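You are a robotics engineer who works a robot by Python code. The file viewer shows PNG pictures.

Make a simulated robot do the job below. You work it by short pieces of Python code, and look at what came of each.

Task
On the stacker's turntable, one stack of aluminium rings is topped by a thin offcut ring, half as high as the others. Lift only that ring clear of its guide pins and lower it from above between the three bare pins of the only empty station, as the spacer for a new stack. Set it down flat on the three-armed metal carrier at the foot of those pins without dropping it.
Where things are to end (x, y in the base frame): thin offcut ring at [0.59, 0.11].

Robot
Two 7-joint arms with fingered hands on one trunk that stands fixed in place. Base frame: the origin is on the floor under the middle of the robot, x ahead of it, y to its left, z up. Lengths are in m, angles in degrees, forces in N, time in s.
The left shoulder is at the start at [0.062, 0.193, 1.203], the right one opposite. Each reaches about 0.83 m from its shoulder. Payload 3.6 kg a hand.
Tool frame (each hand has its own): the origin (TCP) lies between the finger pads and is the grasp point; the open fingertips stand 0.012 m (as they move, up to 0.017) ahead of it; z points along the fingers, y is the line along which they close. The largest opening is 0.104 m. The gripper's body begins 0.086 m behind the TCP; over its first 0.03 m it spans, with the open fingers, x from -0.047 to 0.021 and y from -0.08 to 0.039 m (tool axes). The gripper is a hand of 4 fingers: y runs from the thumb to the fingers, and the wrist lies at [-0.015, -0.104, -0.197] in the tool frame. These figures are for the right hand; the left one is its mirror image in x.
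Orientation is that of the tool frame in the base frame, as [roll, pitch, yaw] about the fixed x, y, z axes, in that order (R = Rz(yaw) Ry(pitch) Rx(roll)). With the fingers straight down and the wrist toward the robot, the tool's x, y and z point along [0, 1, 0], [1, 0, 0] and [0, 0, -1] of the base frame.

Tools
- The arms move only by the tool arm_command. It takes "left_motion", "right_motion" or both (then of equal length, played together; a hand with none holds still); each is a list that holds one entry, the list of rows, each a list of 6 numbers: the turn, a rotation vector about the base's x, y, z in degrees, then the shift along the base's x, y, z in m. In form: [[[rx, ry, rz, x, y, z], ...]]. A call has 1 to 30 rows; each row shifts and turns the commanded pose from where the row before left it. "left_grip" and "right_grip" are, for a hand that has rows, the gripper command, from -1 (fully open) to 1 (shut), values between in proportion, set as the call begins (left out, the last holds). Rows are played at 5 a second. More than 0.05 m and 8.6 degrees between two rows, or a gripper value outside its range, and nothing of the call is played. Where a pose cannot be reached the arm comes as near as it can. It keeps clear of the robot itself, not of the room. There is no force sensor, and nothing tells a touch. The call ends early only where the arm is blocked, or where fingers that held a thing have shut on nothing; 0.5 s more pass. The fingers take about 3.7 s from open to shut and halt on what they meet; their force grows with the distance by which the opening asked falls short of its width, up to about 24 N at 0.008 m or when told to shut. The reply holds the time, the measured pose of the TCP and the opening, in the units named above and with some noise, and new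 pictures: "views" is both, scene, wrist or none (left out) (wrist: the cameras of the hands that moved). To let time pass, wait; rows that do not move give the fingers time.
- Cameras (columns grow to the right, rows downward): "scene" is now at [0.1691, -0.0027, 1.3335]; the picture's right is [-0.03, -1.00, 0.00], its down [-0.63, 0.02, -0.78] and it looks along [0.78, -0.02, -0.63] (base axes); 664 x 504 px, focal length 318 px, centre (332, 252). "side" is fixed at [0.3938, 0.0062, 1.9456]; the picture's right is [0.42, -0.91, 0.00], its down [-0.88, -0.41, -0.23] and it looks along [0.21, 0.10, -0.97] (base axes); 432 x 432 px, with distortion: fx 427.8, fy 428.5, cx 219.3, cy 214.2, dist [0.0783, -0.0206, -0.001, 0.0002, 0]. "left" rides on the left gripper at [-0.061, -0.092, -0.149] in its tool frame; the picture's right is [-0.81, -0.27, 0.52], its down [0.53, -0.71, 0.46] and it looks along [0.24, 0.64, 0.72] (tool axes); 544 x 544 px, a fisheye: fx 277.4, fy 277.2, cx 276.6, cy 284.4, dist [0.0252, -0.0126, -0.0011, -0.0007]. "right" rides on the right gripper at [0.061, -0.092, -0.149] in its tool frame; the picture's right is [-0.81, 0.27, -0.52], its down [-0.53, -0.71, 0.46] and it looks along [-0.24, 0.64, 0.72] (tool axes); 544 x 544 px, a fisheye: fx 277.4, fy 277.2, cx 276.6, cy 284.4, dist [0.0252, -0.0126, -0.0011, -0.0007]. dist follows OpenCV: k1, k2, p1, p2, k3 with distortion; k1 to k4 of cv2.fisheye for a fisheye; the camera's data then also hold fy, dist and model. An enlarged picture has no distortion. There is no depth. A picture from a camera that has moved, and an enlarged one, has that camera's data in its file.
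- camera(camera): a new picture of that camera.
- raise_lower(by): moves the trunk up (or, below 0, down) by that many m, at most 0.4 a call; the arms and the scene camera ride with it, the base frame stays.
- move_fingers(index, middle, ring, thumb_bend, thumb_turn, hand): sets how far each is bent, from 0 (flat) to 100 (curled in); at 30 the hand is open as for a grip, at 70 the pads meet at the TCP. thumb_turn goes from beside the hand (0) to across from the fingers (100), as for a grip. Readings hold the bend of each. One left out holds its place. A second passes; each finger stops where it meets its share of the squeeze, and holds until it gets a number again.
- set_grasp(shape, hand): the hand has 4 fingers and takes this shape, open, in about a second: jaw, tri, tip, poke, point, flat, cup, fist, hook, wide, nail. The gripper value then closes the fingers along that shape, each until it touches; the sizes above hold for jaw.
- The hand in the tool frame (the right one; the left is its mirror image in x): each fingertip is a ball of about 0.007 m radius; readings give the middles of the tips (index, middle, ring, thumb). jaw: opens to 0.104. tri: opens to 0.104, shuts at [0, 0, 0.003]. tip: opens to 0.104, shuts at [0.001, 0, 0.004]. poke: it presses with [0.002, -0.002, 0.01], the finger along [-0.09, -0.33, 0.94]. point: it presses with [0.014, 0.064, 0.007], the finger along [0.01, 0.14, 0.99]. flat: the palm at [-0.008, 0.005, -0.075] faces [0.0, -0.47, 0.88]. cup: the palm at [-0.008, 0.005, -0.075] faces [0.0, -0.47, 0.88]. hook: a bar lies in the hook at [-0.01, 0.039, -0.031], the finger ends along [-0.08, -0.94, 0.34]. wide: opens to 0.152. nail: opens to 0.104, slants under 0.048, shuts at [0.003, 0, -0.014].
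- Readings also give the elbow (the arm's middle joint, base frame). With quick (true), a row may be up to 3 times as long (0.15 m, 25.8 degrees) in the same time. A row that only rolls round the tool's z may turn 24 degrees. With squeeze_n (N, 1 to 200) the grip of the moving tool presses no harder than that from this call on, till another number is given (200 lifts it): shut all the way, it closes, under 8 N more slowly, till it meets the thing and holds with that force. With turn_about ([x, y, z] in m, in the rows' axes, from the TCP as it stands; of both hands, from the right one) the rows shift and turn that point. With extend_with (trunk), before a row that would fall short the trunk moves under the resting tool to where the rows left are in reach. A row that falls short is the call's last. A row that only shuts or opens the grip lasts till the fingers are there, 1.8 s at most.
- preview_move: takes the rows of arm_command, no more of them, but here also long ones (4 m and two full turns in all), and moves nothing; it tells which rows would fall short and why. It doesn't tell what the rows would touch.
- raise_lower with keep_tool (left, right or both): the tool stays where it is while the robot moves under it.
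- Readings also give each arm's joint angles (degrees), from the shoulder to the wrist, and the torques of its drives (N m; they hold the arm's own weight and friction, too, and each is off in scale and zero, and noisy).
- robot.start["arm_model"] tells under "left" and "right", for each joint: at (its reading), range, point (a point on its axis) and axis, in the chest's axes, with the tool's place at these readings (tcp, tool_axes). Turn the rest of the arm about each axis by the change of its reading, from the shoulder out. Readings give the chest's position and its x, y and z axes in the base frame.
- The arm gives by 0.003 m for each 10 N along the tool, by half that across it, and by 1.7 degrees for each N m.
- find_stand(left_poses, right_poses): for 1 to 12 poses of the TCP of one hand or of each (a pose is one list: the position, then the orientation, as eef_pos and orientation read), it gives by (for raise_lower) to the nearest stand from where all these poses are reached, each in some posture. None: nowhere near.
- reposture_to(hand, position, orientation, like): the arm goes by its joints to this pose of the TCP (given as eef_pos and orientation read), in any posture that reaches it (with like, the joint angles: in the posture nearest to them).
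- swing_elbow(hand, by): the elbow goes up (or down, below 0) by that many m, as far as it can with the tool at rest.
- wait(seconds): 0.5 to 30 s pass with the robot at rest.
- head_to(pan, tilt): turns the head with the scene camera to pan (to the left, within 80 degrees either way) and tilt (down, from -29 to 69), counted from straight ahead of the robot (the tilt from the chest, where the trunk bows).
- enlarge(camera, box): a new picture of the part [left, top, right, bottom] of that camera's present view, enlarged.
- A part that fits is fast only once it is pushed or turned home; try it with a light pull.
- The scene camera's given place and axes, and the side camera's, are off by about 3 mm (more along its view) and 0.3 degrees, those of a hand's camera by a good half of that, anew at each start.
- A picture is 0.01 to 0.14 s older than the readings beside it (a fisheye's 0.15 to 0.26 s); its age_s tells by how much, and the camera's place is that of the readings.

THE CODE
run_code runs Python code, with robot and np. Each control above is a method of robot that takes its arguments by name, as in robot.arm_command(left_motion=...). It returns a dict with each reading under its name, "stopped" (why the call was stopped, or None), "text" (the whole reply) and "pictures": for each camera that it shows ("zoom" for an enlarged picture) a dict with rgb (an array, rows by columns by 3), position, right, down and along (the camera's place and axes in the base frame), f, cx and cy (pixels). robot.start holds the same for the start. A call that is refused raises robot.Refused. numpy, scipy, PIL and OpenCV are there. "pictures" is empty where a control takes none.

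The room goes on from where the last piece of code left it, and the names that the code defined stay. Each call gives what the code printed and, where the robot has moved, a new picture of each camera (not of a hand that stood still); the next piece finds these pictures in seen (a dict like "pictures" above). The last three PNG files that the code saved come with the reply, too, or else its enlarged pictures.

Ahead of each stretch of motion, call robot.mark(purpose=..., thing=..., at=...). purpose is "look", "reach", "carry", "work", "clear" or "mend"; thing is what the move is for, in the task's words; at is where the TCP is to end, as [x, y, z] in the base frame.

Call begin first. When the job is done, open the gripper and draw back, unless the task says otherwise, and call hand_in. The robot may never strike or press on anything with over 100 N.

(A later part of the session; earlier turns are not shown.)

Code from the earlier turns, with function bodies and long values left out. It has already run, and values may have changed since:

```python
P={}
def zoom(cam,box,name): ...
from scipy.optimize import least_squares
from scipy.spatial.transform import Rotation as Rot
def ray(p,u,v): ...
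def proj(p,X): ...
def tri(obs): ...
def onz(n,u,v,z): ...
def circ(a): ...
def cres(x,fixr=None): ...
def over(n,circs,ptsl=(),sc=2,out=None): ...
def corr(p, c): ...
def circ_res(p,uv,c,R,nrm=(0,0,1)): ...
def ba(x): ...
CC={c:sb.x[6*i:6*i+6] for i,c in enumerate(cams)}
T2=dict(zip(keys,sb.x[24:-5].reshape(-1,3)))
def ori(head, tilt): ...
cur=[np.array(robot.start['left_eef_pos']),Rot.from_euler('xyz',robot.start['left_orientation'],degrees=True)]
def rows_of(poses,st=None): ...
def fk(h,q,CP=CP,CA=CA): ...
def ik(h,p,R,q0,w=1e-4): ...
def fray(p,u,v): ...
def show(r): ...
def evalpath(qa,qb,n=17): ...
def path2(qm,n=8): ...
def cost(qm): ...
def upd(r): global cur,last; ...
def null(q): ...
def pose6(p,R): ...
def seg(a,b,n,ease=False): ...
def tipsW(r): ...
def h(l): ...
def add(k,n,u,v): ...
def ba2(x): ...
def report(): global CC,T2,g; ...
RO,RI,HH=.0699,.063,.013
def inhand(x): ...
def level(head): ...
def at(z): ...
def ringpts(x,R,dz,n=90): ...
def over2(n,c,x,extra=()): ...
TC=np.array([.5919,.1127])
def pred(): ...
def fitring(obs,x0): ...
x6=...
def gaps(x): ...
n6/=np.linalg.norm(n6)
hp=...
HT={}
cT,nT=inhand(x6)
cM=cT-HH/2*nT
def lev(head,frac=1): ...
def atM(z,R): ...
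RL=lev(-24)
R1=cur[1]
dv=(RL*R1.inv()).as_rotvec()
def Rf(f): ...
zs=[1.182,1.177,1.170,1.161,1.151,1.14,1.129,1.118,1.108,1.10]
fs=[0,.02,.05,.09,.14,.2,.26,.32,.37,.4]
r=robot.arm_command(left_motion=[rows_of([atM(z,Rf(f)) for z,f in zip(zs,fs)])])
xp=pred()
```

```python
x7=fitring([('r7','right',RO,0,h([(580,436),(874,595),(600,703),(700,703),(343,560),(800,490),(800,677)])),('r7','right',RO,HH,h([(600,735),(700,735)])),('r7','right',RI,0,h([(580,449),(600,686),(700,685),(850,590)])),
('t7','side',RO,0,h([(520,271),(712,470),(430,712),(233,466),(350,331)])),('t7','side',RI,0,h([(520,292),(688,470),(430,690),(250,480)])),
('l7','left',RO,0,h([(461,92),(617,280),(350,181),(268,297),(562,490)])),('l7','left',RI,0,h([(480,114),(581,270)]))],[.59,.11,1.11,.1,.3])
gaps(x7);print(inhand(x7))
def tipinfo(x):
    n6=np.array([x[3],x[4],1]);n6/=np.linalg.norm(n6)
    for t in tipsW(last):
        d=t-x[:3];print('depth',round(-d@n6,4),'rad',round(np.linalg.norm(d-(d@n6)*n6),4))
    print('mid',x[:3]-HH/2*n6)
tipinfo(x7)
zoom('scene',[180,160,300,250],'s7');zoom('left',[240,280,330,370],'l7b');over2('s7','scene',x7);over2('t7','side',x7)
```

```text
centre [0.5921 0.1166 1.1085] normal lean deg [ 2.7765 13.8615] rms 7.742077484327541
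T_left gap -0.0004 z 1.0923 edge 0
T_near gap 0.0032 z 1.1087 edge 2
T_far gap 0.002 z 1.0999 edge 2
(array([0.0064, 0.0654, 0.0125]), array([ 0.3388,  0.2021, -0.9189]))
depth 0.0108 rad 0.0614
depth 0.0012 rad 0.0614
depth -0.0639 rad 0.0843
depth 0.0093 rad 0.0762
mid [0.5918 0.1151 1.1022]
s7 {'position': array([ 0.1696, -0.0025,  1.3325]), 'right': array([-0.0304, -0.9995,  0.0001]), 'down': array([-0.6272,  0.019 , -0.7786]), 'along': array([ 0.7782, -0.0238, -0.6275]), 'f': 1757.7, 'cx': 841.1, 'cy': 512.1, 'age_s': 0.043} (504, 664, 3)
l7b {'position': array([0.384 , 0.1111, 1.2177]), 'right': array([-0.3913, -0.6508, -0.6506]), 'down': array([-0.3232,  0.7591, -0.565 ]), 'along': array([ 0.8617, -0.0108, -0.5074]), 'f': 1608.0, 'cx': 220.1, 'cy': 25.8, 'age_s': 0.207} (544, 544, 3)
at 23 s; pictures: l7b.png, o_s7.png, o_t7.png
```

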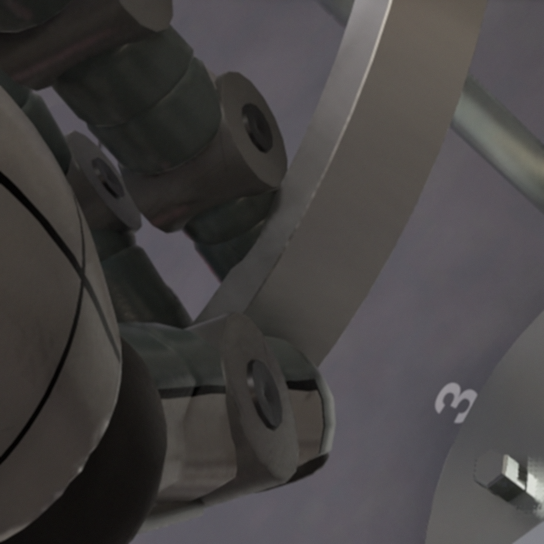

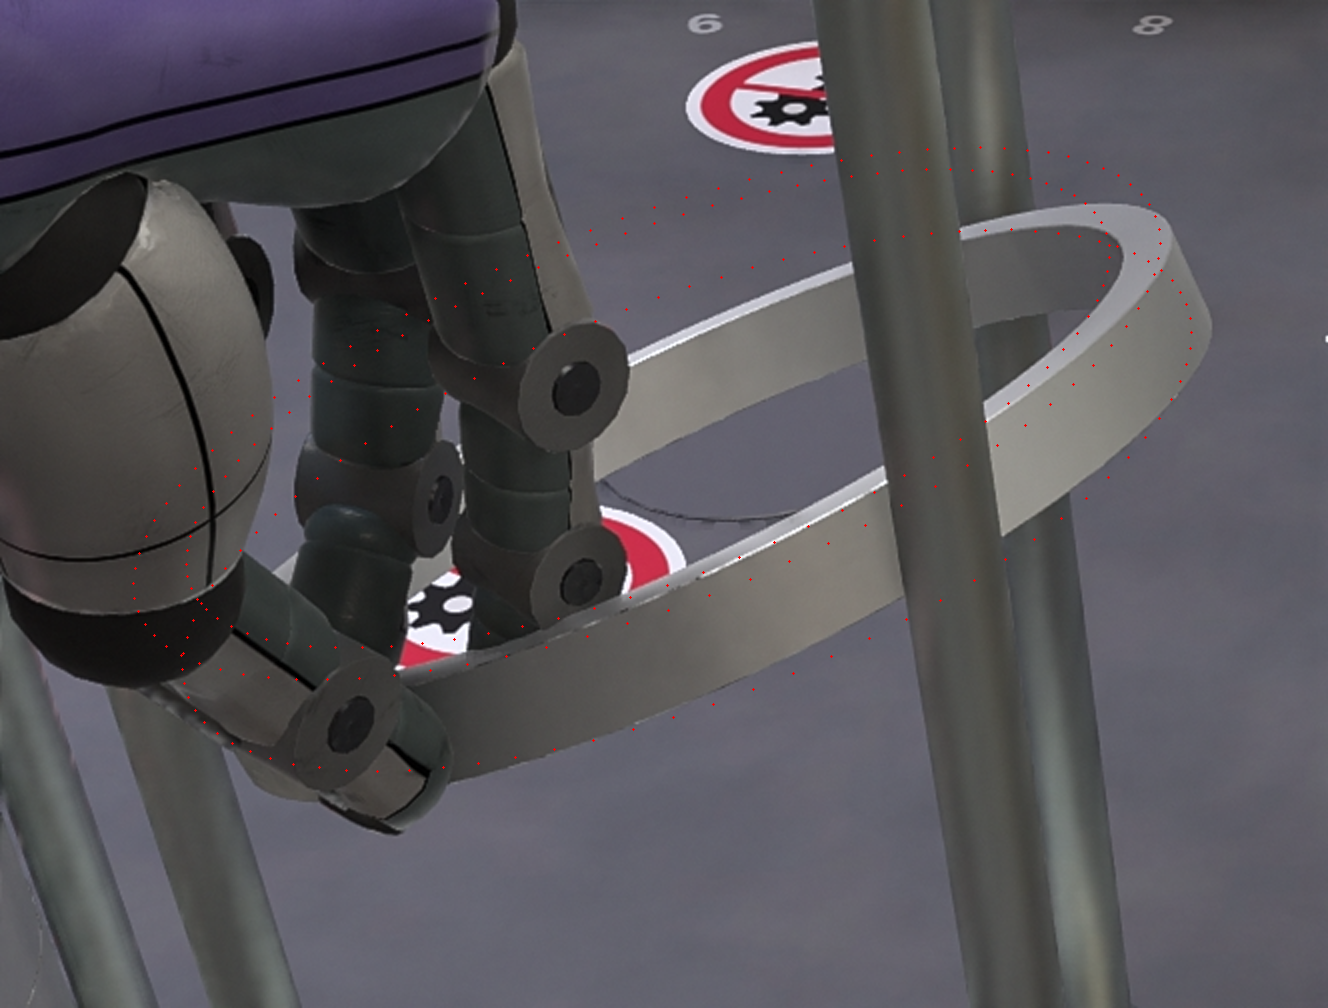

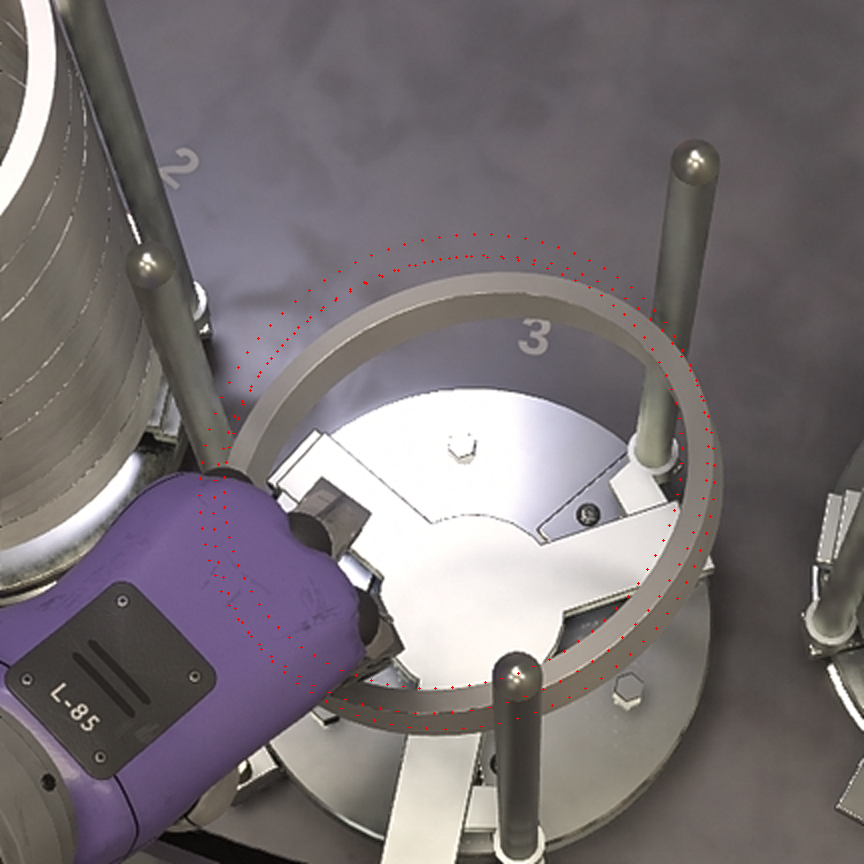

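```python
oR=[('r7','right',RO,0,h([(580,436),(874,595),(600,703),(700,703),(343,560),(800,490),(800,677)])),('r7','right',RO,HH,h([(600,735),(700,735)])),('r7','right',RI,0,h([(580,449),(600,686),(700,685),(850,590)]))]
oT=[('t7','side',RO,0,h([(520,271),(712,470),(430,712),(233,466),(350,331)])),('t7','side',RI,0,h([(520,292),(688,470),(430,690),(250,480)]))]
oL=[('l7','left',RO,0,h([(461,92),(617,280),(350,181),(268,297),(562,490)])),('l7','left',RI,0,h([(480,114),(581,270)]))]
oS=[('s7','scene',RO,0,h([(1110,204),(1172,235),(630,356),(850,262),(886,482),(987,423),(700,579),(410,685)])),('s7','scene',RO,HH,h([(900,595),(640,722),(1002,534),(460,779)])),('s7','scene',RI,0,h([(1070,225),(1123,258)]))]
for nm,o in [('S',oS),('T',oT),('ST',oS+oT),('R',oR),('L',oL),('RL',oR+oL),('STL',oS+oT+oL)]:
    print(nm,end=' ');xx=fitring(o,[.59,.11,1.105,.15,.35])
    if nm=='ST':x7=xx
gaps(x7);print(inhand(x7));tipinfo(x7)
for n,c in [('l7','left'),('r7','right'),('s7','scene')]: over2(n,c,x7,list(tipsW(last)))
```

```text
S centre [0.5994 0.1141 1.0972] normal lean deg [ 9.9081 20.8863] rms 0.6246470536797631
T centre [0.5822 0.1088 1.1373] normal lean deg [11.8704 28.6946] rms 0.2645436737796527
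ST centre [0.5909 0.1129 1.1016] normal lean deg [10.2924 20.8516] rms 1.7165418649340838
R centre [0.5935 0.1178 1.1074] normal lean deg [ 3.0886 13.1361] rms 0.488618344660309
L centre [0.5846 0.1202 1.1118] normal lean deg [ 2.9832 13.5205] rms 0.5580421776205944
RL centre [0.5933 0.1179 1.1074] normal lean deg [ 2.1522 13.8704] rms 0.7146578534759781
STL centre [0.5906 0.1127 1.1018] normal lean deg [10.1225 20.859 ] rms 8.189031307748234
T_left gap 0.0054 z 1.0779 edge 0
T_near gap 0.0009 z 1.1136 edge 2
T_far gap 0.0022 z 1.1007 edge 0
(array([0.0018, 0.0639, 0.0189]), array([ 0.4801,  0.2561, -0.839 ]))
depth 0.0094 rad 0.0602
depth -0.0034 rad 0.0617
depth -0.0646 rad 0.0896
depth 0.0076 rad 0.0756
mid [0.5898 0.1106 1.0956]
at 23 s; pictures: o_l7.png, o_r7.png, o_s7.png
```

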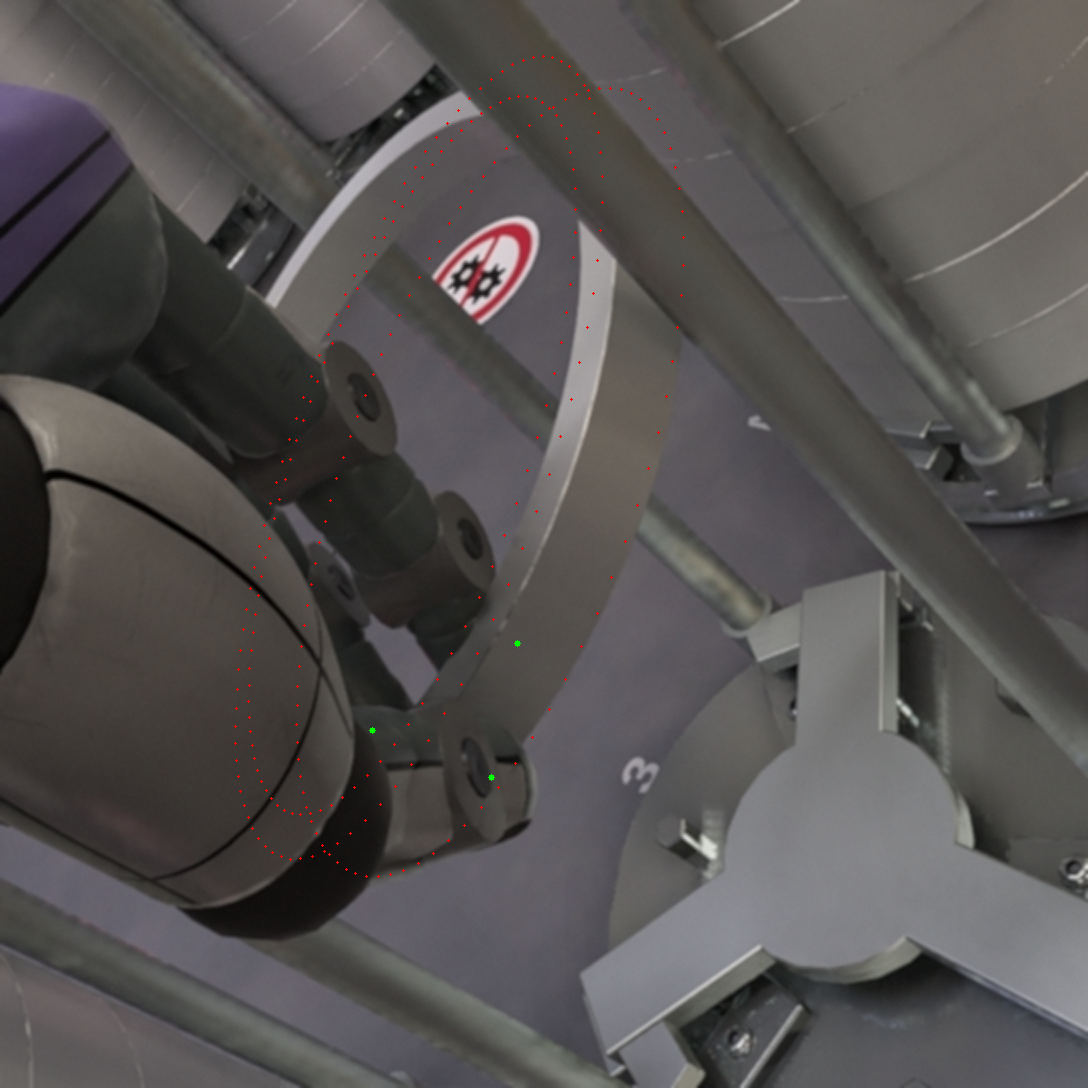

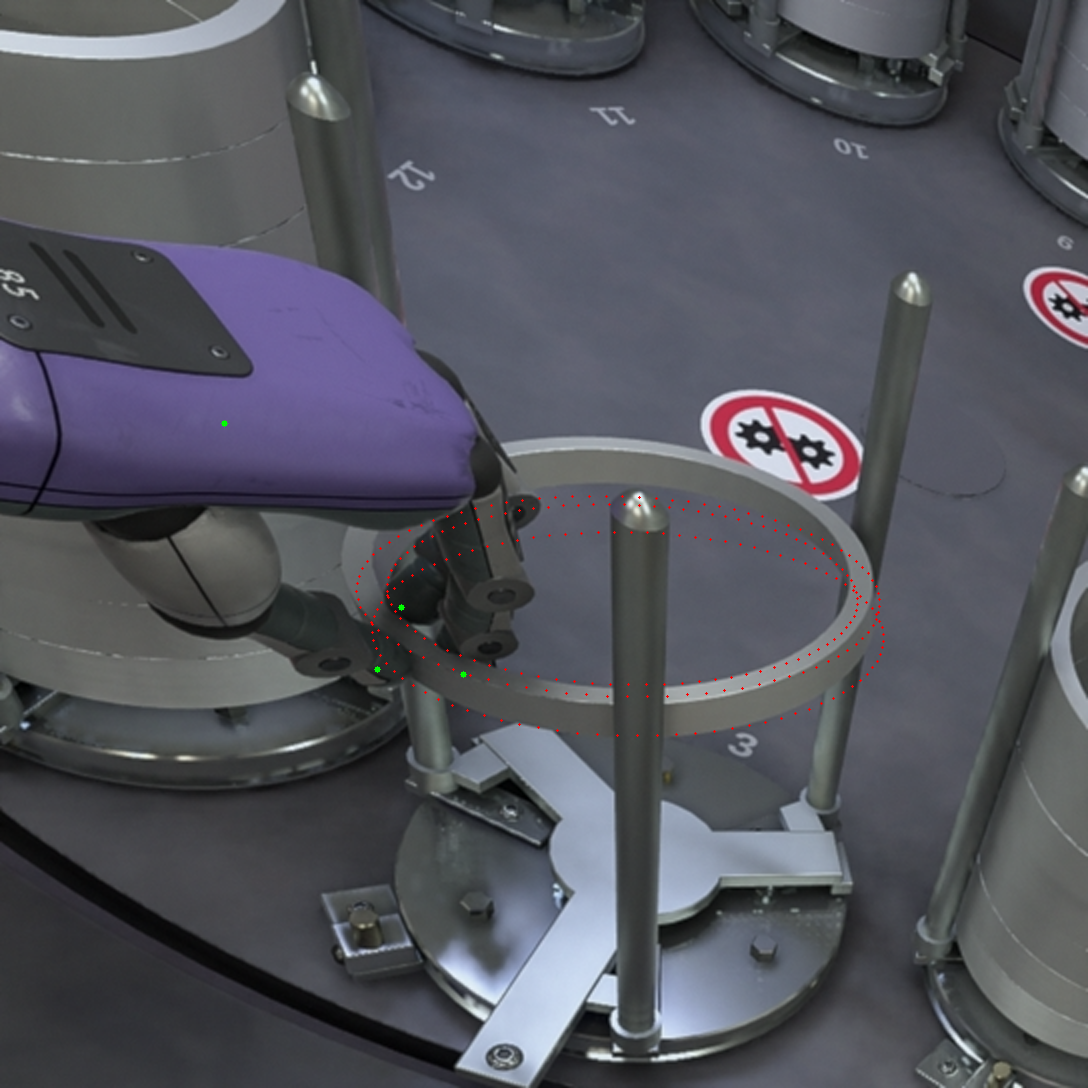

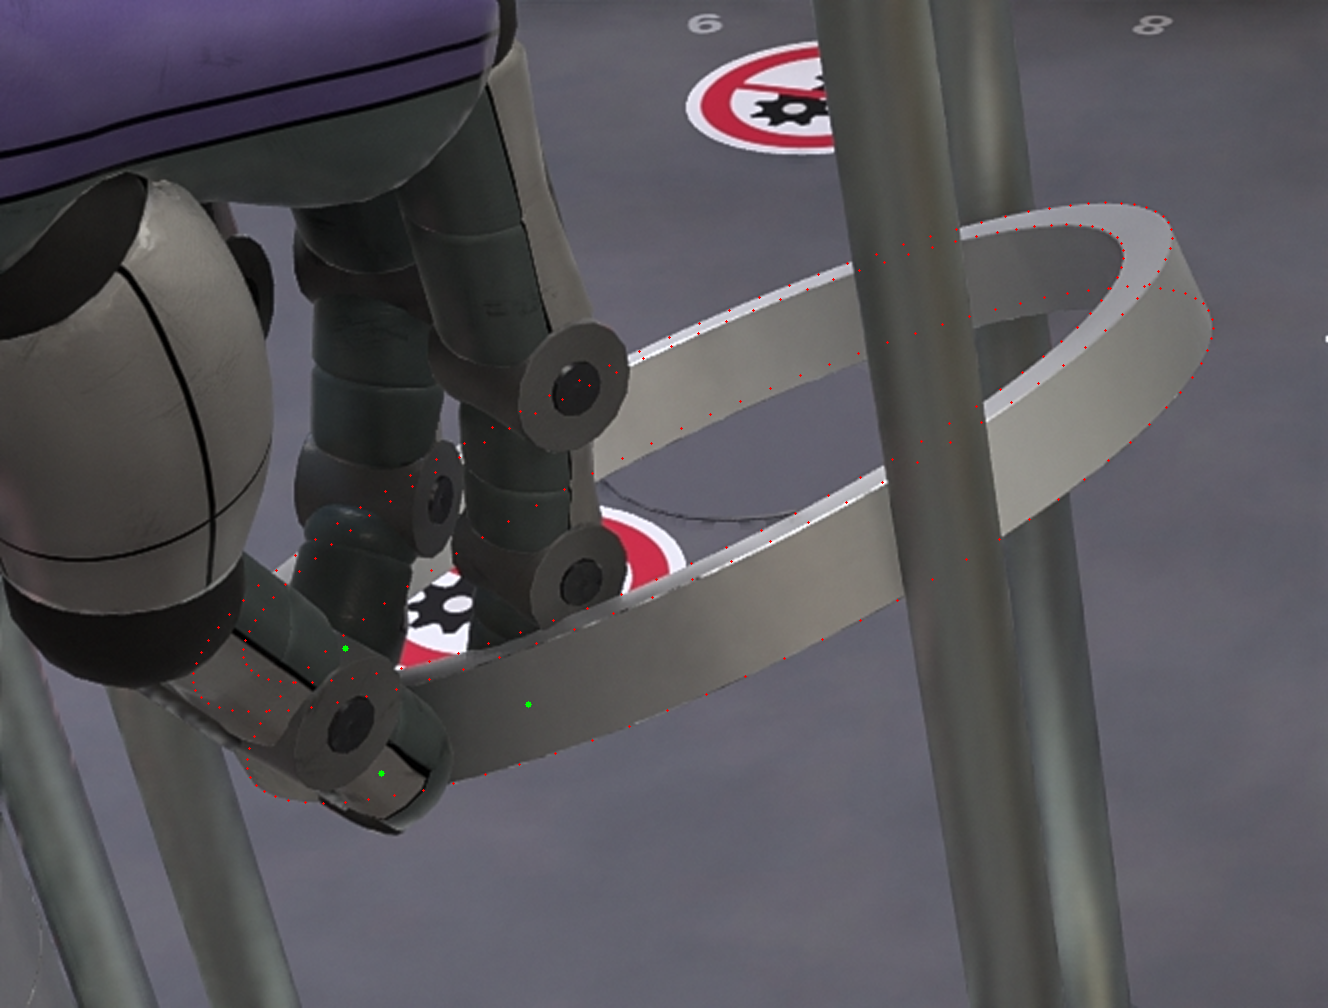

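```python
dz=[.008,.016,.021,.022,.02,.015,.010,.005,.002]
rows=[[0,0,0,(.0005 if i<2 else 0),(.001 if i<2 else 0),-d] for i,d in enumerate(dz)]
r=robot.arm_command(left_motion=[rows]);show(r);upd(r)
zoom('left',[215,200,375,400],'l8');zoom('right',[60,200,160,300],'r8');zoom('side',[165,175,260,270],'t8');
```

```text
None {'t': 25.1, 'left_eef_pos': [0.5293, 0.1362, 0.9863], 'left_orientation': [165.0, -6.0, 68.9], 'left_finger_gap': 0.0, 'left_shape': 'tri', 'left_bend': [72.0, 72.0, 100.0, 75.0, 100.0], 'left_fingertips': [[-0.0082, -0.0007, 0.002], [0.0098, 0.0029, 0.0024], [0.0255, -0.0028, -0.0662], [0.0016, 0.0021, -0.0008]], 'left_joint angles': [86.9, 56.1, -67.7, 125.3, 34.9, -64.0, 48.5], 'left_joint torques': [11.85, 1.52, 6.54, 1.66, -0.53, 0.48, -0.02], 'left_elbow': [0.2419, 0.4374, 1.1167], "left joints allow a turn about the tool's z of": [210.0, -60.0], 'chest position': [0.0446, 0.0006, 1.2098]}
l8 {'position': array([0.3835, 0.1131, 1.099 ]), 'right': array([-0.3907, -0.6473, -0.6545]), 'down': array([-0.3188,  0.7621, -0.5634]), 'along': array([ 0.8636, -0.0114, -0.5041]), 'f': 690.7, 'cx': 219.0, 'cy': 225.5, 'age_s': 0.206} (544, 544, 3)
r8 {'position': array([ 0.2934, -0.1071,  1.4928]), 'right': array([ 0.2746, -0.8108,  0.517 ]), 'down': array([-0.7141, -0.532 , -0.4551]), 'along': array([ 0.644 , -0.2441, -0.725 ]), 'f': 952.3, 'cx': 968.1, 'cy': 427.1, 'age_s': 0.2} (544, 544, 3)
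t8 {'position': array([0.3938, 0.0062, 1.9456]), 'right': array([ 0.4168, -0.909 ,  0.    ]), 'down': array([-0.8845, -0.4056, -0.2303]), 'along': array([ 0.2093,  0.096 , -0.9731]), 'f': 1948.0, 'cx': 246.9, 'cy': 178.3, 'age_s': 0.033} (432, 432, 3)
at 25 s; pictures: scene, left, side, l8.png, r8.png, t8.png
```

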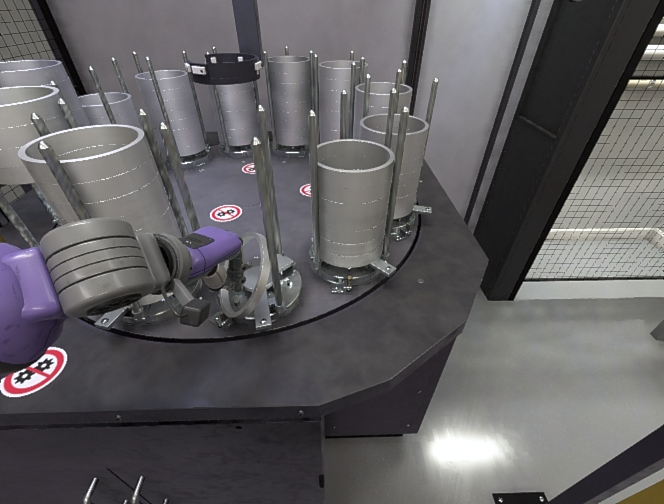

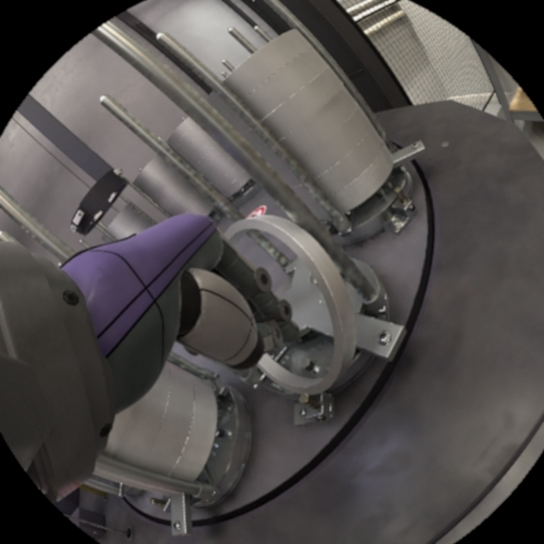

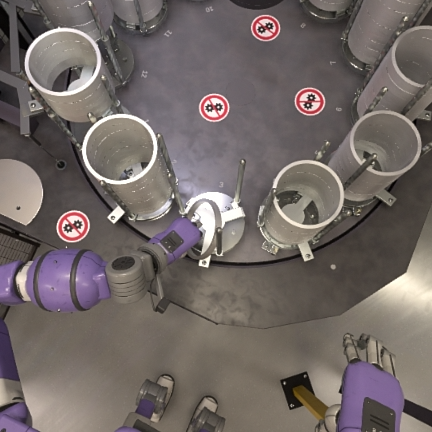

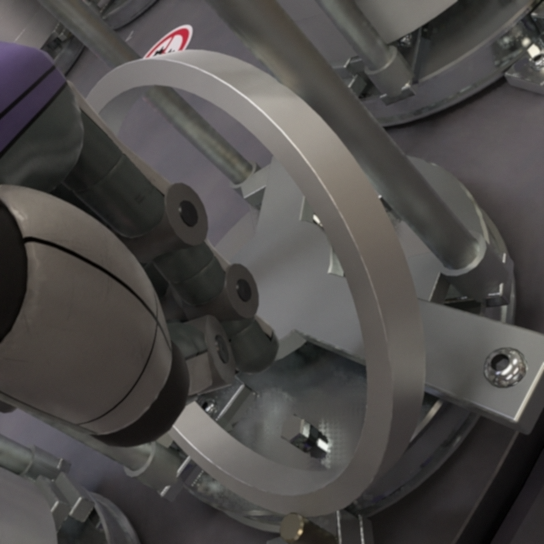

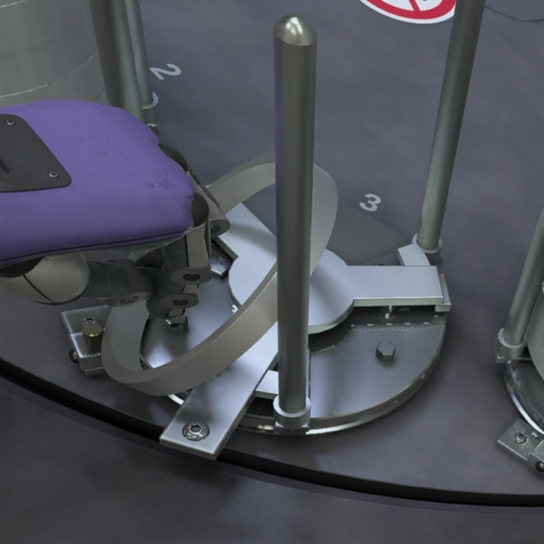

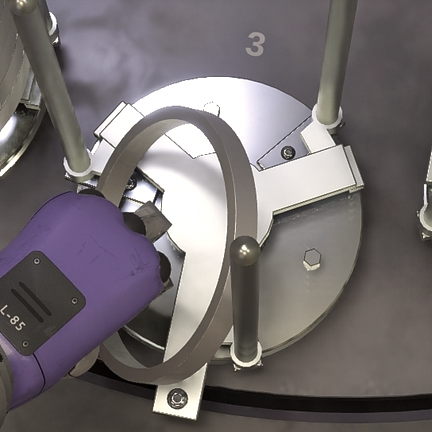

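```python
zoom('scene',[195,220,305,335],'s8');zoom('side',[165,185,235,270],'t8b');zoom('right',[65,215,135,295],'r8b')
oT=[('t8','side',RO,0,[(175,106),(236,205),(135,385),(100,178)]),('t8','side',RO,HH,[(257,205)])]
oL=[('l8','left',RO,0,[(160,58),(391,370),(305,516),(88,97),(300,155),(175,440)]),('l8','left',RI,0,[(155,86),(366,370),(300,496)])]
oR=[('r8','right',RO,0,[(102,345),(135,385)]),('r8','right',RO,HH,[(338,195),(160,395)])]
x8=fitring(oT+oL+oR,[.55,.125,.98,.6,1.2]);gaps(x8)
for n,c in [('l8','left'),('r8b','right'),('s8','scene')]: over2(n,c,x8,list(tipsW(last)))
```

```text
s8 {'position': array([ 0.1693, -0.0026,  1.3331]), 'right': array([-0.0304, -0.9995,  0.    ]), 'down': array([-0.6272,  0.019 , -0.7786]), 'along': array([ 0.7782, -0.0236, -0.6275]), 'f': 1392.1, 'cx': 691.4, 'cy': 140.2, 'age_s': 0.042} (504, 664, 3)
t8b {'position': array([0.3938, 0.0062, 1.9456]), 'right': array([ 0.4168, -0.909 ,  0.    ]), 'down': array([-0.8845, -0.4056, -0.2303]), 'along': array([ 0.2093,  0.096 , -0.9731]), 'f': 2180.0, 'cx': 314.2, 'cy': 148.2, 'age_s': 0.033} (432, 432, 3)
r8b {'position': array([ 0.2934, -0.1071,  1.4928]), 'right': array([ 0.2746, -0.8108,  0.517 ]), 'down': array([-0.7141, -0.532 , -0.4551]), 'along': array([ 0.644 , -0.2441, -0.725 ]), 'f': 1322.5, 'cx': 1279.7, 'cy': 450.6, 'age_s': 0.2} (544, 544, 3)
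centre [0.554  0.1306 0.9866] normal lean deg [-26.9014  50.9834] rms 1.9330531164177982
T_left gap 0.0063 z 0.9434 edge 0
T_near gap 0.0011 z 1.0223 edge 2
T_far gap 0.0506 z 1.0173 edge 2
at 25 s; pictures: o_l8.png, o_r8b.png, o_s8.png
```

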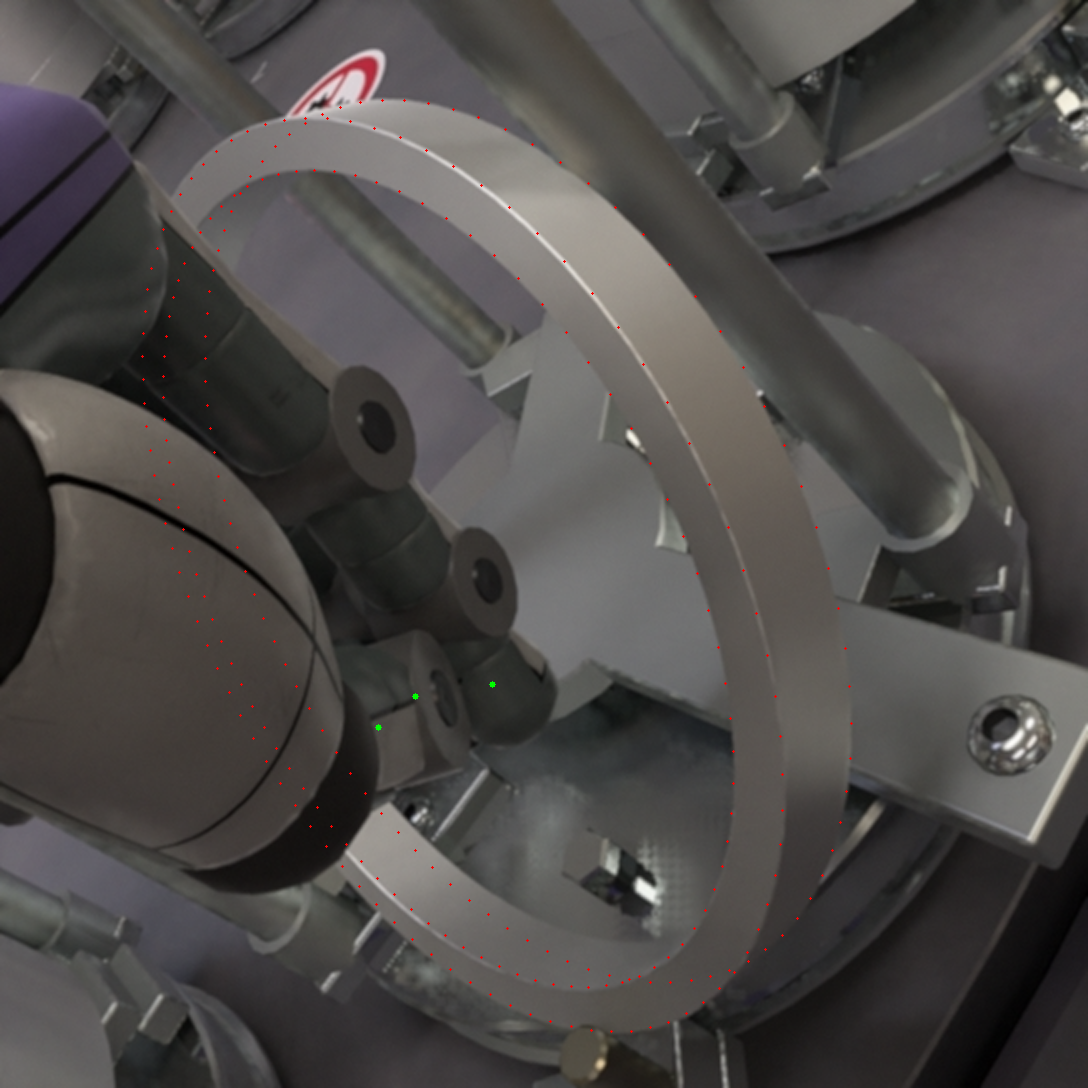

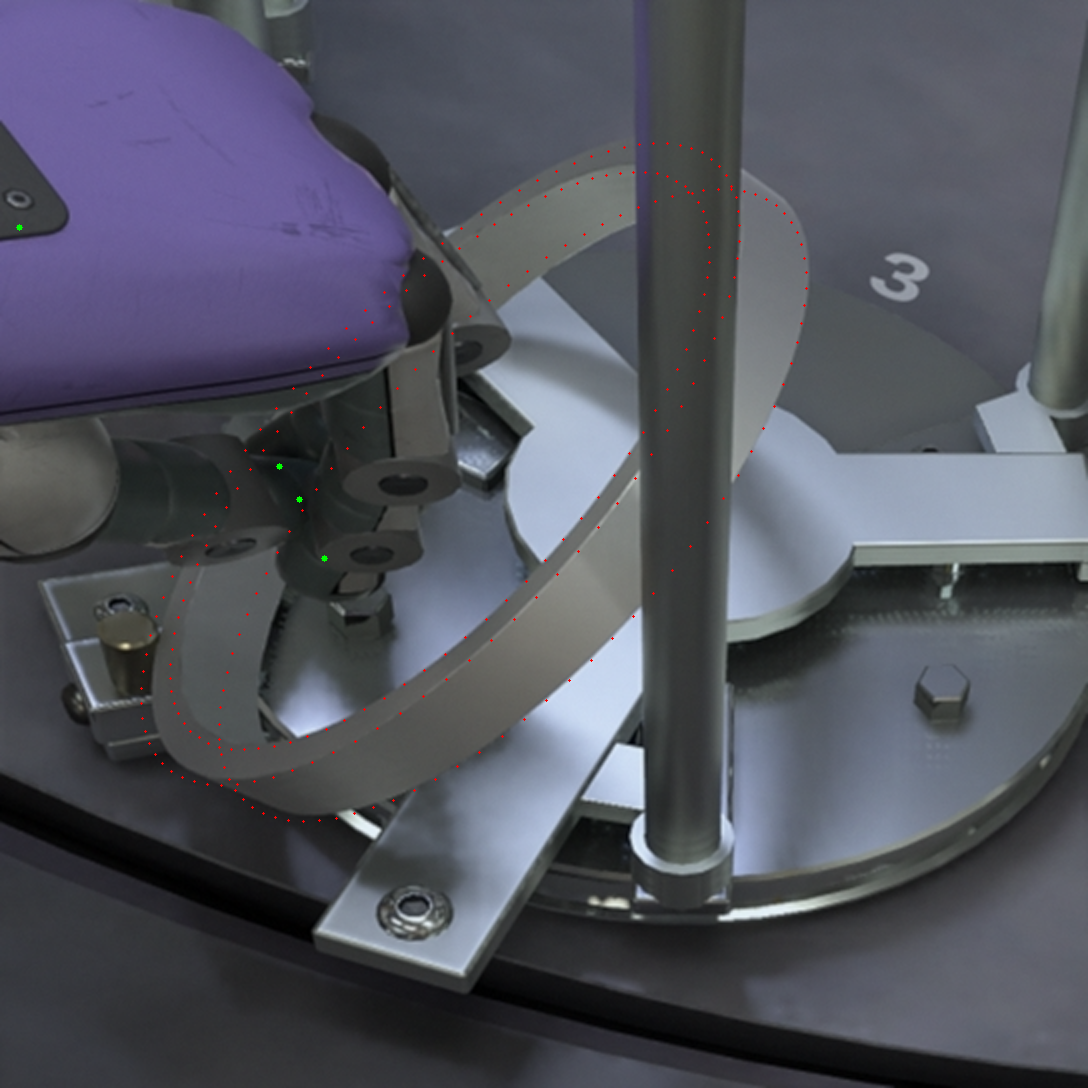

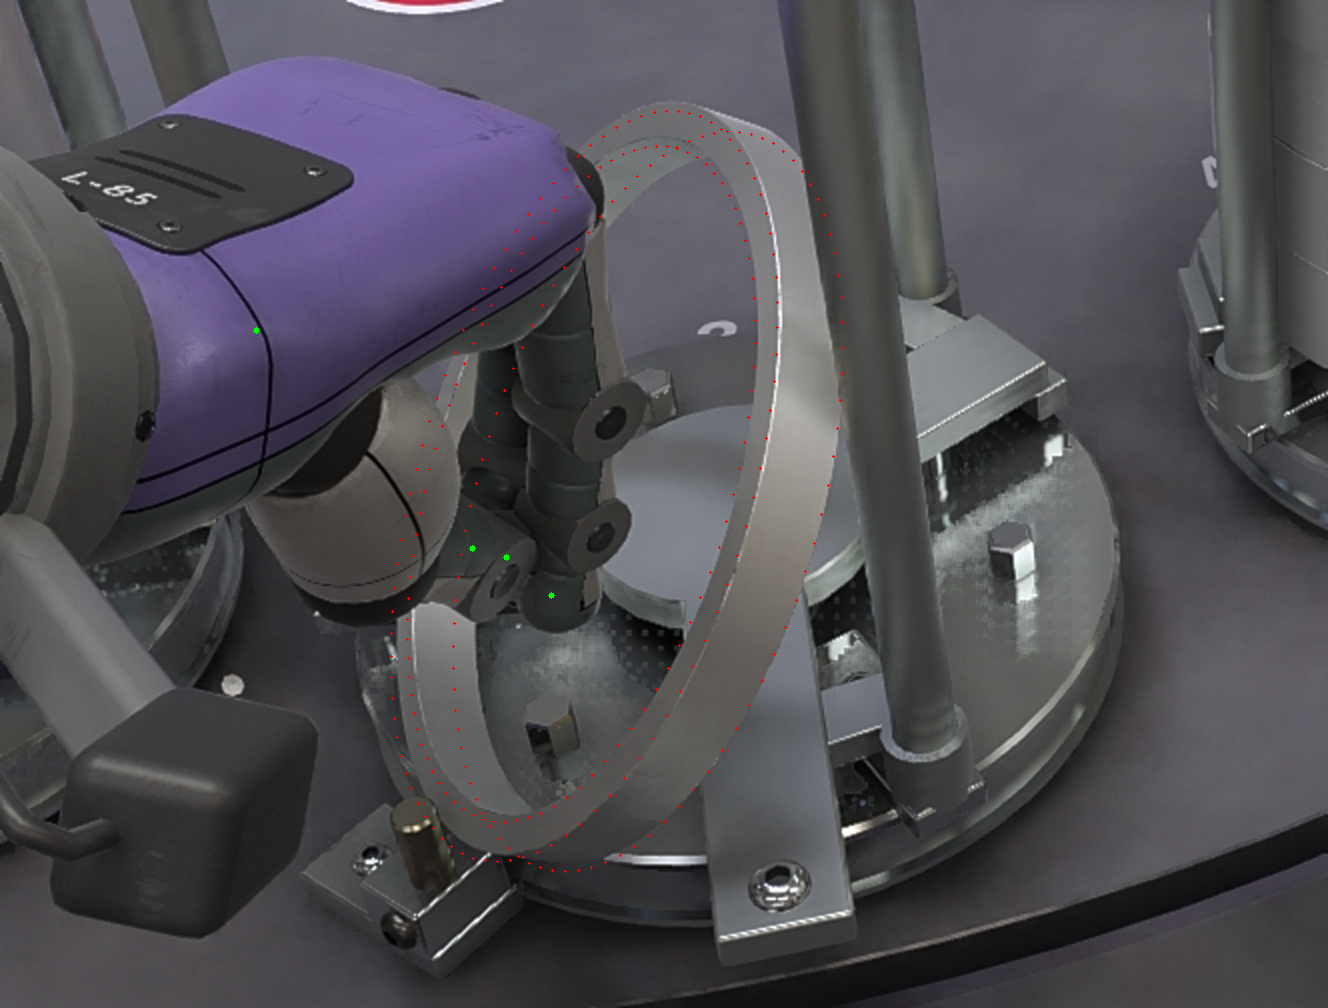

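```python
oS=[('s8','scene',RO,0,h([(672,101),(778,300),(510,856),(398,630),(720,620),(590,148)])),('s8','scene',RO,HH,h([(839,410),(760,700)])),('s8','scene',RI,0,h([(665,137),(757,300),(515,815)]))]
oR2=[('r8b','right',RO,0,h([(153,680),(240,779),(500,640),(636,141)])),('r8b','right',RO,HH,h([(809,275),(310,814),(560,686)])),('r8b','right',RI,0,h([(183,660),(250,745)]))]
for nm,o in [('ST',oS+oT),('RL',oR2+oL),('L',oL),('all',oS+oT+oL+oR2)]:
    print(nm,end=' ');x8=fitring(o,x8)
def nrm(x): n=np.array([x[3],x[4],1.]);return n/np.linalg.norm(n)
n8=nrm(x8);e8=np.cross([0,0,1],n8);e8/=np.linalg.norm(e8);d8=np.cross(e8,n8);print(n8,e8,d8)
def grasp(phi,tilt=14,rho=0,depth=.0068):
    o=np.cos(np.radians(phi))*e8+np.sin(np.radians(phi))*d8
    y=-o;z=-n8;F=Rot.from_matrix(np.stack([np.cross(y,z),y,z],1))
    R=F*Rot.from_euler('y',rho,degrees=True)*Rot.from_euler('x',-tilt,degrees=True)
    return x8[:3]+.0668*o-depth*n8,R
qn=np.array(last['left_joint angles'])
for phi in (-15,0,15,25,35):
    p,R=grasp(phi);q,e=ik('left',p,R,qn);ps=fk('left',q)[2]
    print(phi,p,np.round(R.as_euler('xyz',degrees=True)),'turn',round(np.degrees((R*cur[1].inv()).magnitude())),np.round(q),round(e,4),ps[3],ps[5],'cam',p+R.apply([-.061,-.092,-.149]))
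    print('   ',robot.preview_move(left_motion=[rows_of([(p+.03*n8,R),(p,R)])])['text'].split('\n')[0])
p,R=grasp(0)
for t in p+R.apply([[-.008,.0095,.004],[.0085,.0095,.004],[0,-.0115,.003]]):
    d=t-x8[:3];print('depth',-d@n8,'rad',np.linalg.norm(d-(d@n8)*n8))
tipinfo(x8)
```

```text
ST centre [0.5535 0.1292 0.9887] normal lean deg [-27.9364  51.6622] rms 1.286644595320126
RL centre [0.5555 0.1308 0.9861] normal lean deg [-27.913   50.9835] rms 2.124029233275075
L centre [0.5529 0.131  0.9872] normal lean deg [-27.2799  51.3436] rms 0.8350953112149785
all centre [0.5553 0.1304 0.9864] normal lean deg [-27.6877  51.267 ] rms 2.2777134770810865
[-0.3119  0.7411  0.5945] [-0.9217 -0.3879  0.    ] [-0.2306  0.5479 -0.8041]
-15 [0.5019 0.0909 0.9962] [-175.   51.  137.] turn 82 [ 51.  38. -39. 137.   7. -86. 116.] 0.0 [0.1955 0.3684 0.9807] [0.3194 0.1434 1.1143] cam [0.3878 0.0906 1.1424]
    every row is in reach
0 [0.4958 0.0994 0.9823] [166.  54. 113.] turn 73 [ 37.  41. -33. 137.  -2. -64. 107.] 0.0 [0.136  0.387  0.9688] [0.3032 0.173  1.0689] cam [0.3562 0.1081 1.1041]
    every row is in reach
15 [0.4939 0.1098 0.9684] [147.  51.  89.] turn 65 [ 21.  36. -18. 132.   1. -39.  85.] 0.0 [0.0728 0.3662 0.9425] [0.3008 0.2077 1.0244] cam [0.3358 0.1329 1.0624]
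    every row is in reach
25 [0.4951 0.1173 0.9596] [136.  47.  75.] turn 61 [ 17.  34. -13. 127.  11. -24.  67.] 0.0 [0.0546 0.3624 0.9399] [0.307  0.2325 0.9967] cam [0.329  0.1527 1.0342]
    every row is in reach
35 [0.4981 0.1251 0.9515] [128.  41.  63.] turn 58 [ 18.  40. -15. 120.  21.  -9.  56.] 0.0 [0.0604 0.3867 0.9572] [0.3192 0.2578 0.9716] cam [0.3281 0.1744 1.0066]
    every row is in reach
depth 0.008382924896907108 rad 0.05717693548952054
depth 0.008382924896907134 rad 0.05724903450690501
depth 0.01249298897822414 rad 0.07723263516537496
depth -0.0061 rad 0.0285
depth -0.0159 rad 0.0176
depth -0.0732 rad 0.0356
depth -0.0131 rad 0.0209
mid [0.5573 0.1256 0.9825]
at 25 s; pictures: scene, side
```

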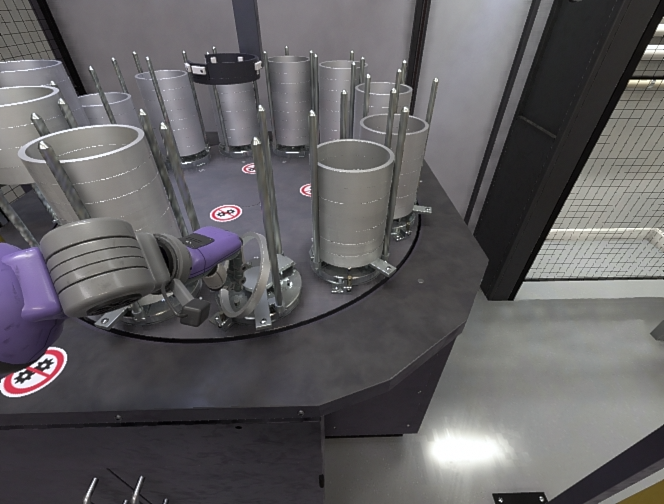

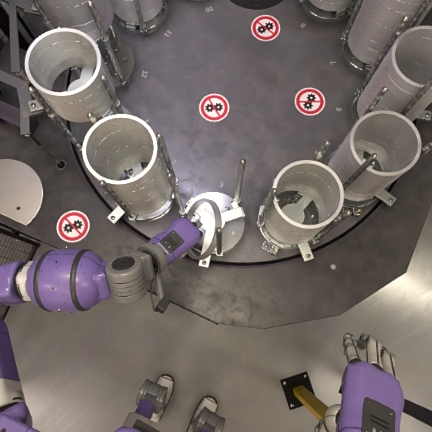

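```python
def handpts(op=.02):
    # centre (tool frame), radius
    S=[([-.008,op,.004],.009),([.009,op,.004],.009),([0,-op,.003],.011),([-.012,op+.006,-.011],.01),([.009,op+.008,-.011],.01),([-.013,op+.012,-.036],.01),([.012,op+.025,-.036],.01),
       ([-.01,.025,-.08],.013),([.012,.028,-.085],.013),([.035,.022,-.085],.013),([.035,.01,-.04],.012),([.03,-.01,-.05],.012),([-.004,-op-.01,-.012],.012),([-.008,-.045,-.045],.014),([-.008,-.04,-.075],.018),
       ([0,-.02,-.115],.022),([.028,-.02,-.115],.022),([.015,-.06,-.13],.035),([.015,-.104,-.15],.05),([.015,-.104,-.197],.06),([-.065,-.1,-.16],.03)]
    return np.array([s[0] for s in S]),np.array([s[1] for s in S])
PINS={k:T2[k][:2] for k in['T_left','T_near','T_far','S_left']};PINS['L1']=np.array([.521,.296]);PINS['L2']=np.array([.643,.241])
def clear(p,R,x=None,op=.02):
    c,rad=handpts(op);W=p+R.apply(c);o={}
    o['pins']=min((np.hypot(np.linalg.norm(W[:,:2]-v,axis=1),np.clip(W[:,2]-1.21,0,None))-rad-.006).min() for v in PINS.values())
    o['stack']=(np.linalg.norm(W[:,:2]-[.597,.304],axis=1)-rad-.07).min();o['zmin']=(W[:,2]-rad).min()
    if x is not None:
        Q=np.concatenate([ringpts(x,Rr,dz,120) for Rr in(RO,RI) for dz in(0,HH/2,HH)]);o['ring']=(np.linalg.norm(W[:,None]-Q,axis=2).min(1)-rad).min()
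    return {k:round(float(v),4) for k,v in o.items()}
pg,Rg=grasp(8,14,0,.0055)
preg=(pg+.034*n8,Rg)
poses=[(p+.018*np.sin(np.pi*(i+1)/14)*n8,R) for i,(p,R) in enumerate(seg(cur,preg,14,True))]
print(clear(*cur,x8,.005))
for i,(p,R) in enumerate(poses): print(p,clear(p,R,x8,min(.021,.006+.003*i)))
print(clear(pg,Rg,x8,.021))
print(robot.preview_move(left_motion=[rows_of(poses+[(pg,Rg),([.53,.135,1.0],Rot.from_euler('z',-22,degrees=True)*ori(0,14)*Rot.from_euler('y',-40,degrees=True)),([.53,.137,.952],ori(-20,15))])])['text'])
```

```text
{'pins': 0.0314, 'stack': 0.0685, 'zmin': 0.9711, 'ring': 0.0195}
[0.5263 0.139  0.989 ] {'pins': 0.0337, 'stack': 0.0656, 'zmin': 0.9735, 'ring': 0.0235}
[0.5227 0.1415 0.9918] {'pins': 0.0365, 'stack': 0.063, 'zmin': 0.9753, 'ring': 0.0244}
[0.5186 0.1437 0.9945] {'pins': 0.0385, 'stack': 0.0585, 'zmin': 0.9768, 'ring': 0.0238}
[0.5142 0.1454 0.9969] {'pins': 0.0362, 'stack': 0.0549, 'zmin': 0.978, 'ring': 0.0238}
[0.5096 0.1466 0.999 ] {'pins': 0.0349, 'stack': 0.0528, 'zmin': 0.9788, 'ring': 0.0242}
[0.5051 0.1471 1.0006] {'pins': 0.0346, 'stack': 0.0525, 'zmin': 0.9793, 'ring': 0.0249}
[0.5007 0.1469 1.0018] {'pins': 0.0382, 'stack': 0.054, 'zmin': 0.9805, 'ring': 0.0253}
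[0.4966 0.1461 1.0024] {'pins': 0.043, 'stack': 0.0572, 'zmin': 0.9813, 'ring': 0.025}
[0.4928 0.1446 1.0025] {'pins': 0.0482, 'stack': 0.0616, 'zmin': 0.9818, 'ring': 0.024}
[0.4896 0.1426 1.002 ] {'pins': 0.0533, 'stack': 0.0645, 'zmin': 0.9818, 'ring': 0.0227}
[0.487  0.1401 1.001 ] {'pins': 0.0579, 'stack': 0.0664, 'zmin': 0.9815, 'ring': 0.0212}
[0.485  0.1372 0.9996] {'pins': 0.0595, 'stack': 0.0688, 'zmin': 0.9807, 'ring': 0.0194}
[0.4837 0.1341 0.9979] {'pins': 0.0581, 'stack': 0.0714, 'zmin': 0.9795, 'ring': 0.0175}
[0.4833 0.131  0.9958] {'pins': 0.056, 'stack': 0.0738, 'zmin': 0.9779, 'ring': 0.0154}
{'pins': 0.0287, 'stack': 0.0887, 'zmin': 0.9577, 'ring': 0.0057}
every row is in reach
left fingertips at the last pose, as now bent (base frame): [[0.526, 0.129, 0.949], [0.536, 0.146, 0.95], [0.519, 0.167, 1.014], [0.532, 0.137, 0.953]]
at 25 s; pictures: scene, side
```

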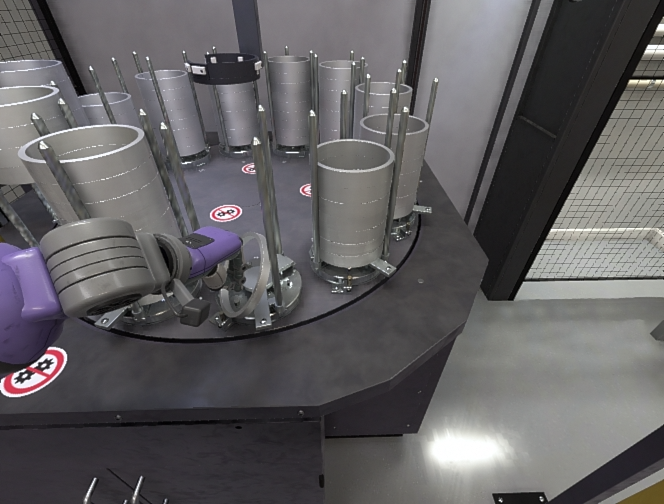

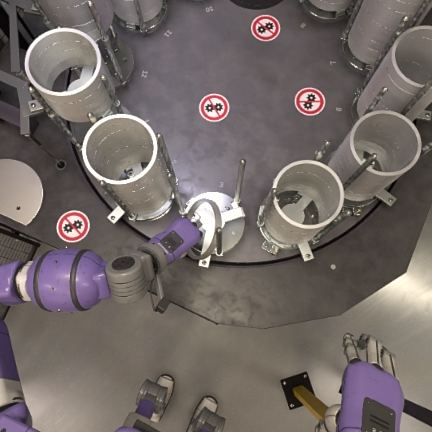

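```python
robot.mark(purpose='mend',thing='thin offcut ring',at=[float(v) for v in pg])
poses=[(p+.008*np.sin(np.pi*(i+1)/14)*n8,R) for i,(p,R) in enumerate(seg(cur,(pg+.03*n8,Rg),14,True))]
r=robot.arm_command(left_motion=[rows_of(poses)],left_grip=0.52);show(r);upd(r)
zoom('left',[215,215,385,405],'l9');zoom('right',[55,210,140,300],'r9');zoom('scene',[190,220,305,340],'s9');zoom('side',[160,185,240,275],'t9')
for n,c in [('l9','left'),('t9','side'),('s9','scene')]: over2(n,c,x8,list(tipsW(last)))
```

```text
None {'t': 28.3, 'left_eef_pos': [0.484, 0.1279, 0.994], 'left_orientation': [155.5, 52.5, 99.8], 'left_finger_gap': 0.0252, 'left_shape': 'tri', 'left_bend': [61.0, 60.0, 95.0, 60.0, 100.0], 'left_fingertips': [[-0.0097, 0.019, 0.0041], [0.0087, 0.0195, 0.0037], [0.0247, -0.0069, -0.0551], [0.0006, -0.0198, 0.0026]], 'left_joint angles': [46.9, 63.1, -48.3, 138.8, -9.6, -53.9, 127.7], 'left_joint torques': [7.75, 5.18, 5.22, 3.21, -0.82, 0.27, -0.07], 'left_elbow': [0.1396, 0.4614, 1.0593], "left joints allow a turn about the tool's z of": [320.0, -100.0], 'chest position': [0.0445, 0.0006, 1.2093]}
l9 {'position': array([0.3339, 0.1425, 1.1012]), 'right': array([ 0.1296, -0.9489,  0.2878]), 'down': array([-0.4129, -0.3156, -0.8543]), 'along': array([ 0.9015, -0.0081, -0.4327]), 'f': 719.0, 'cx': 200.5, 'cy': 192.9, 'age_s': 0.221} (544, 544, 3)
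r9 {'position': array([ 0.2932, -0.1072,  1.4929]), 'right': array([ 0.2746, -0.8108,  0.5169]), 'down': array([-0.714 , -0.532 , -0.4551]), 'along': array([ 0.644 , -0.2441, -0.725 ]), 'f': 1066.1, 'cx': 1112.9, 'cy': 420.9, 'age_s': 0.215} (544, 544, 3)
s9 {'position': array([ 0.1693, -0.0026,  1.3326]), 'right': array([-0.0304, -0.9995,  0.    ]), 'down': array([-0.6271,  0.019 , -0.7787]), 'along': array([ 0.7784, -0.0236, -0.6274]), 'f': 1334.1, 'cx': 686.9, 'cy': 134.4, 'age_s': 0.024} (504, 664, 3)
t9 {'position': array([0.3938, 0.0062, 1.9456]), 'right': array([ 0.4168, -0.909 ,  0.    ]), 'down': array([-0.8845, -0.4056, -0.2303]), 'along': array([ 0.2093,  0.096 , -0.9731]), 'f': 2060.2, 'cx': 308.8, 'cy': 140.1, 'age_s': 0.048} (432, 432, 3)
at 28 s; pictures: scene, left, side, o_l9.png, o_t9.png, o_s9.png
```

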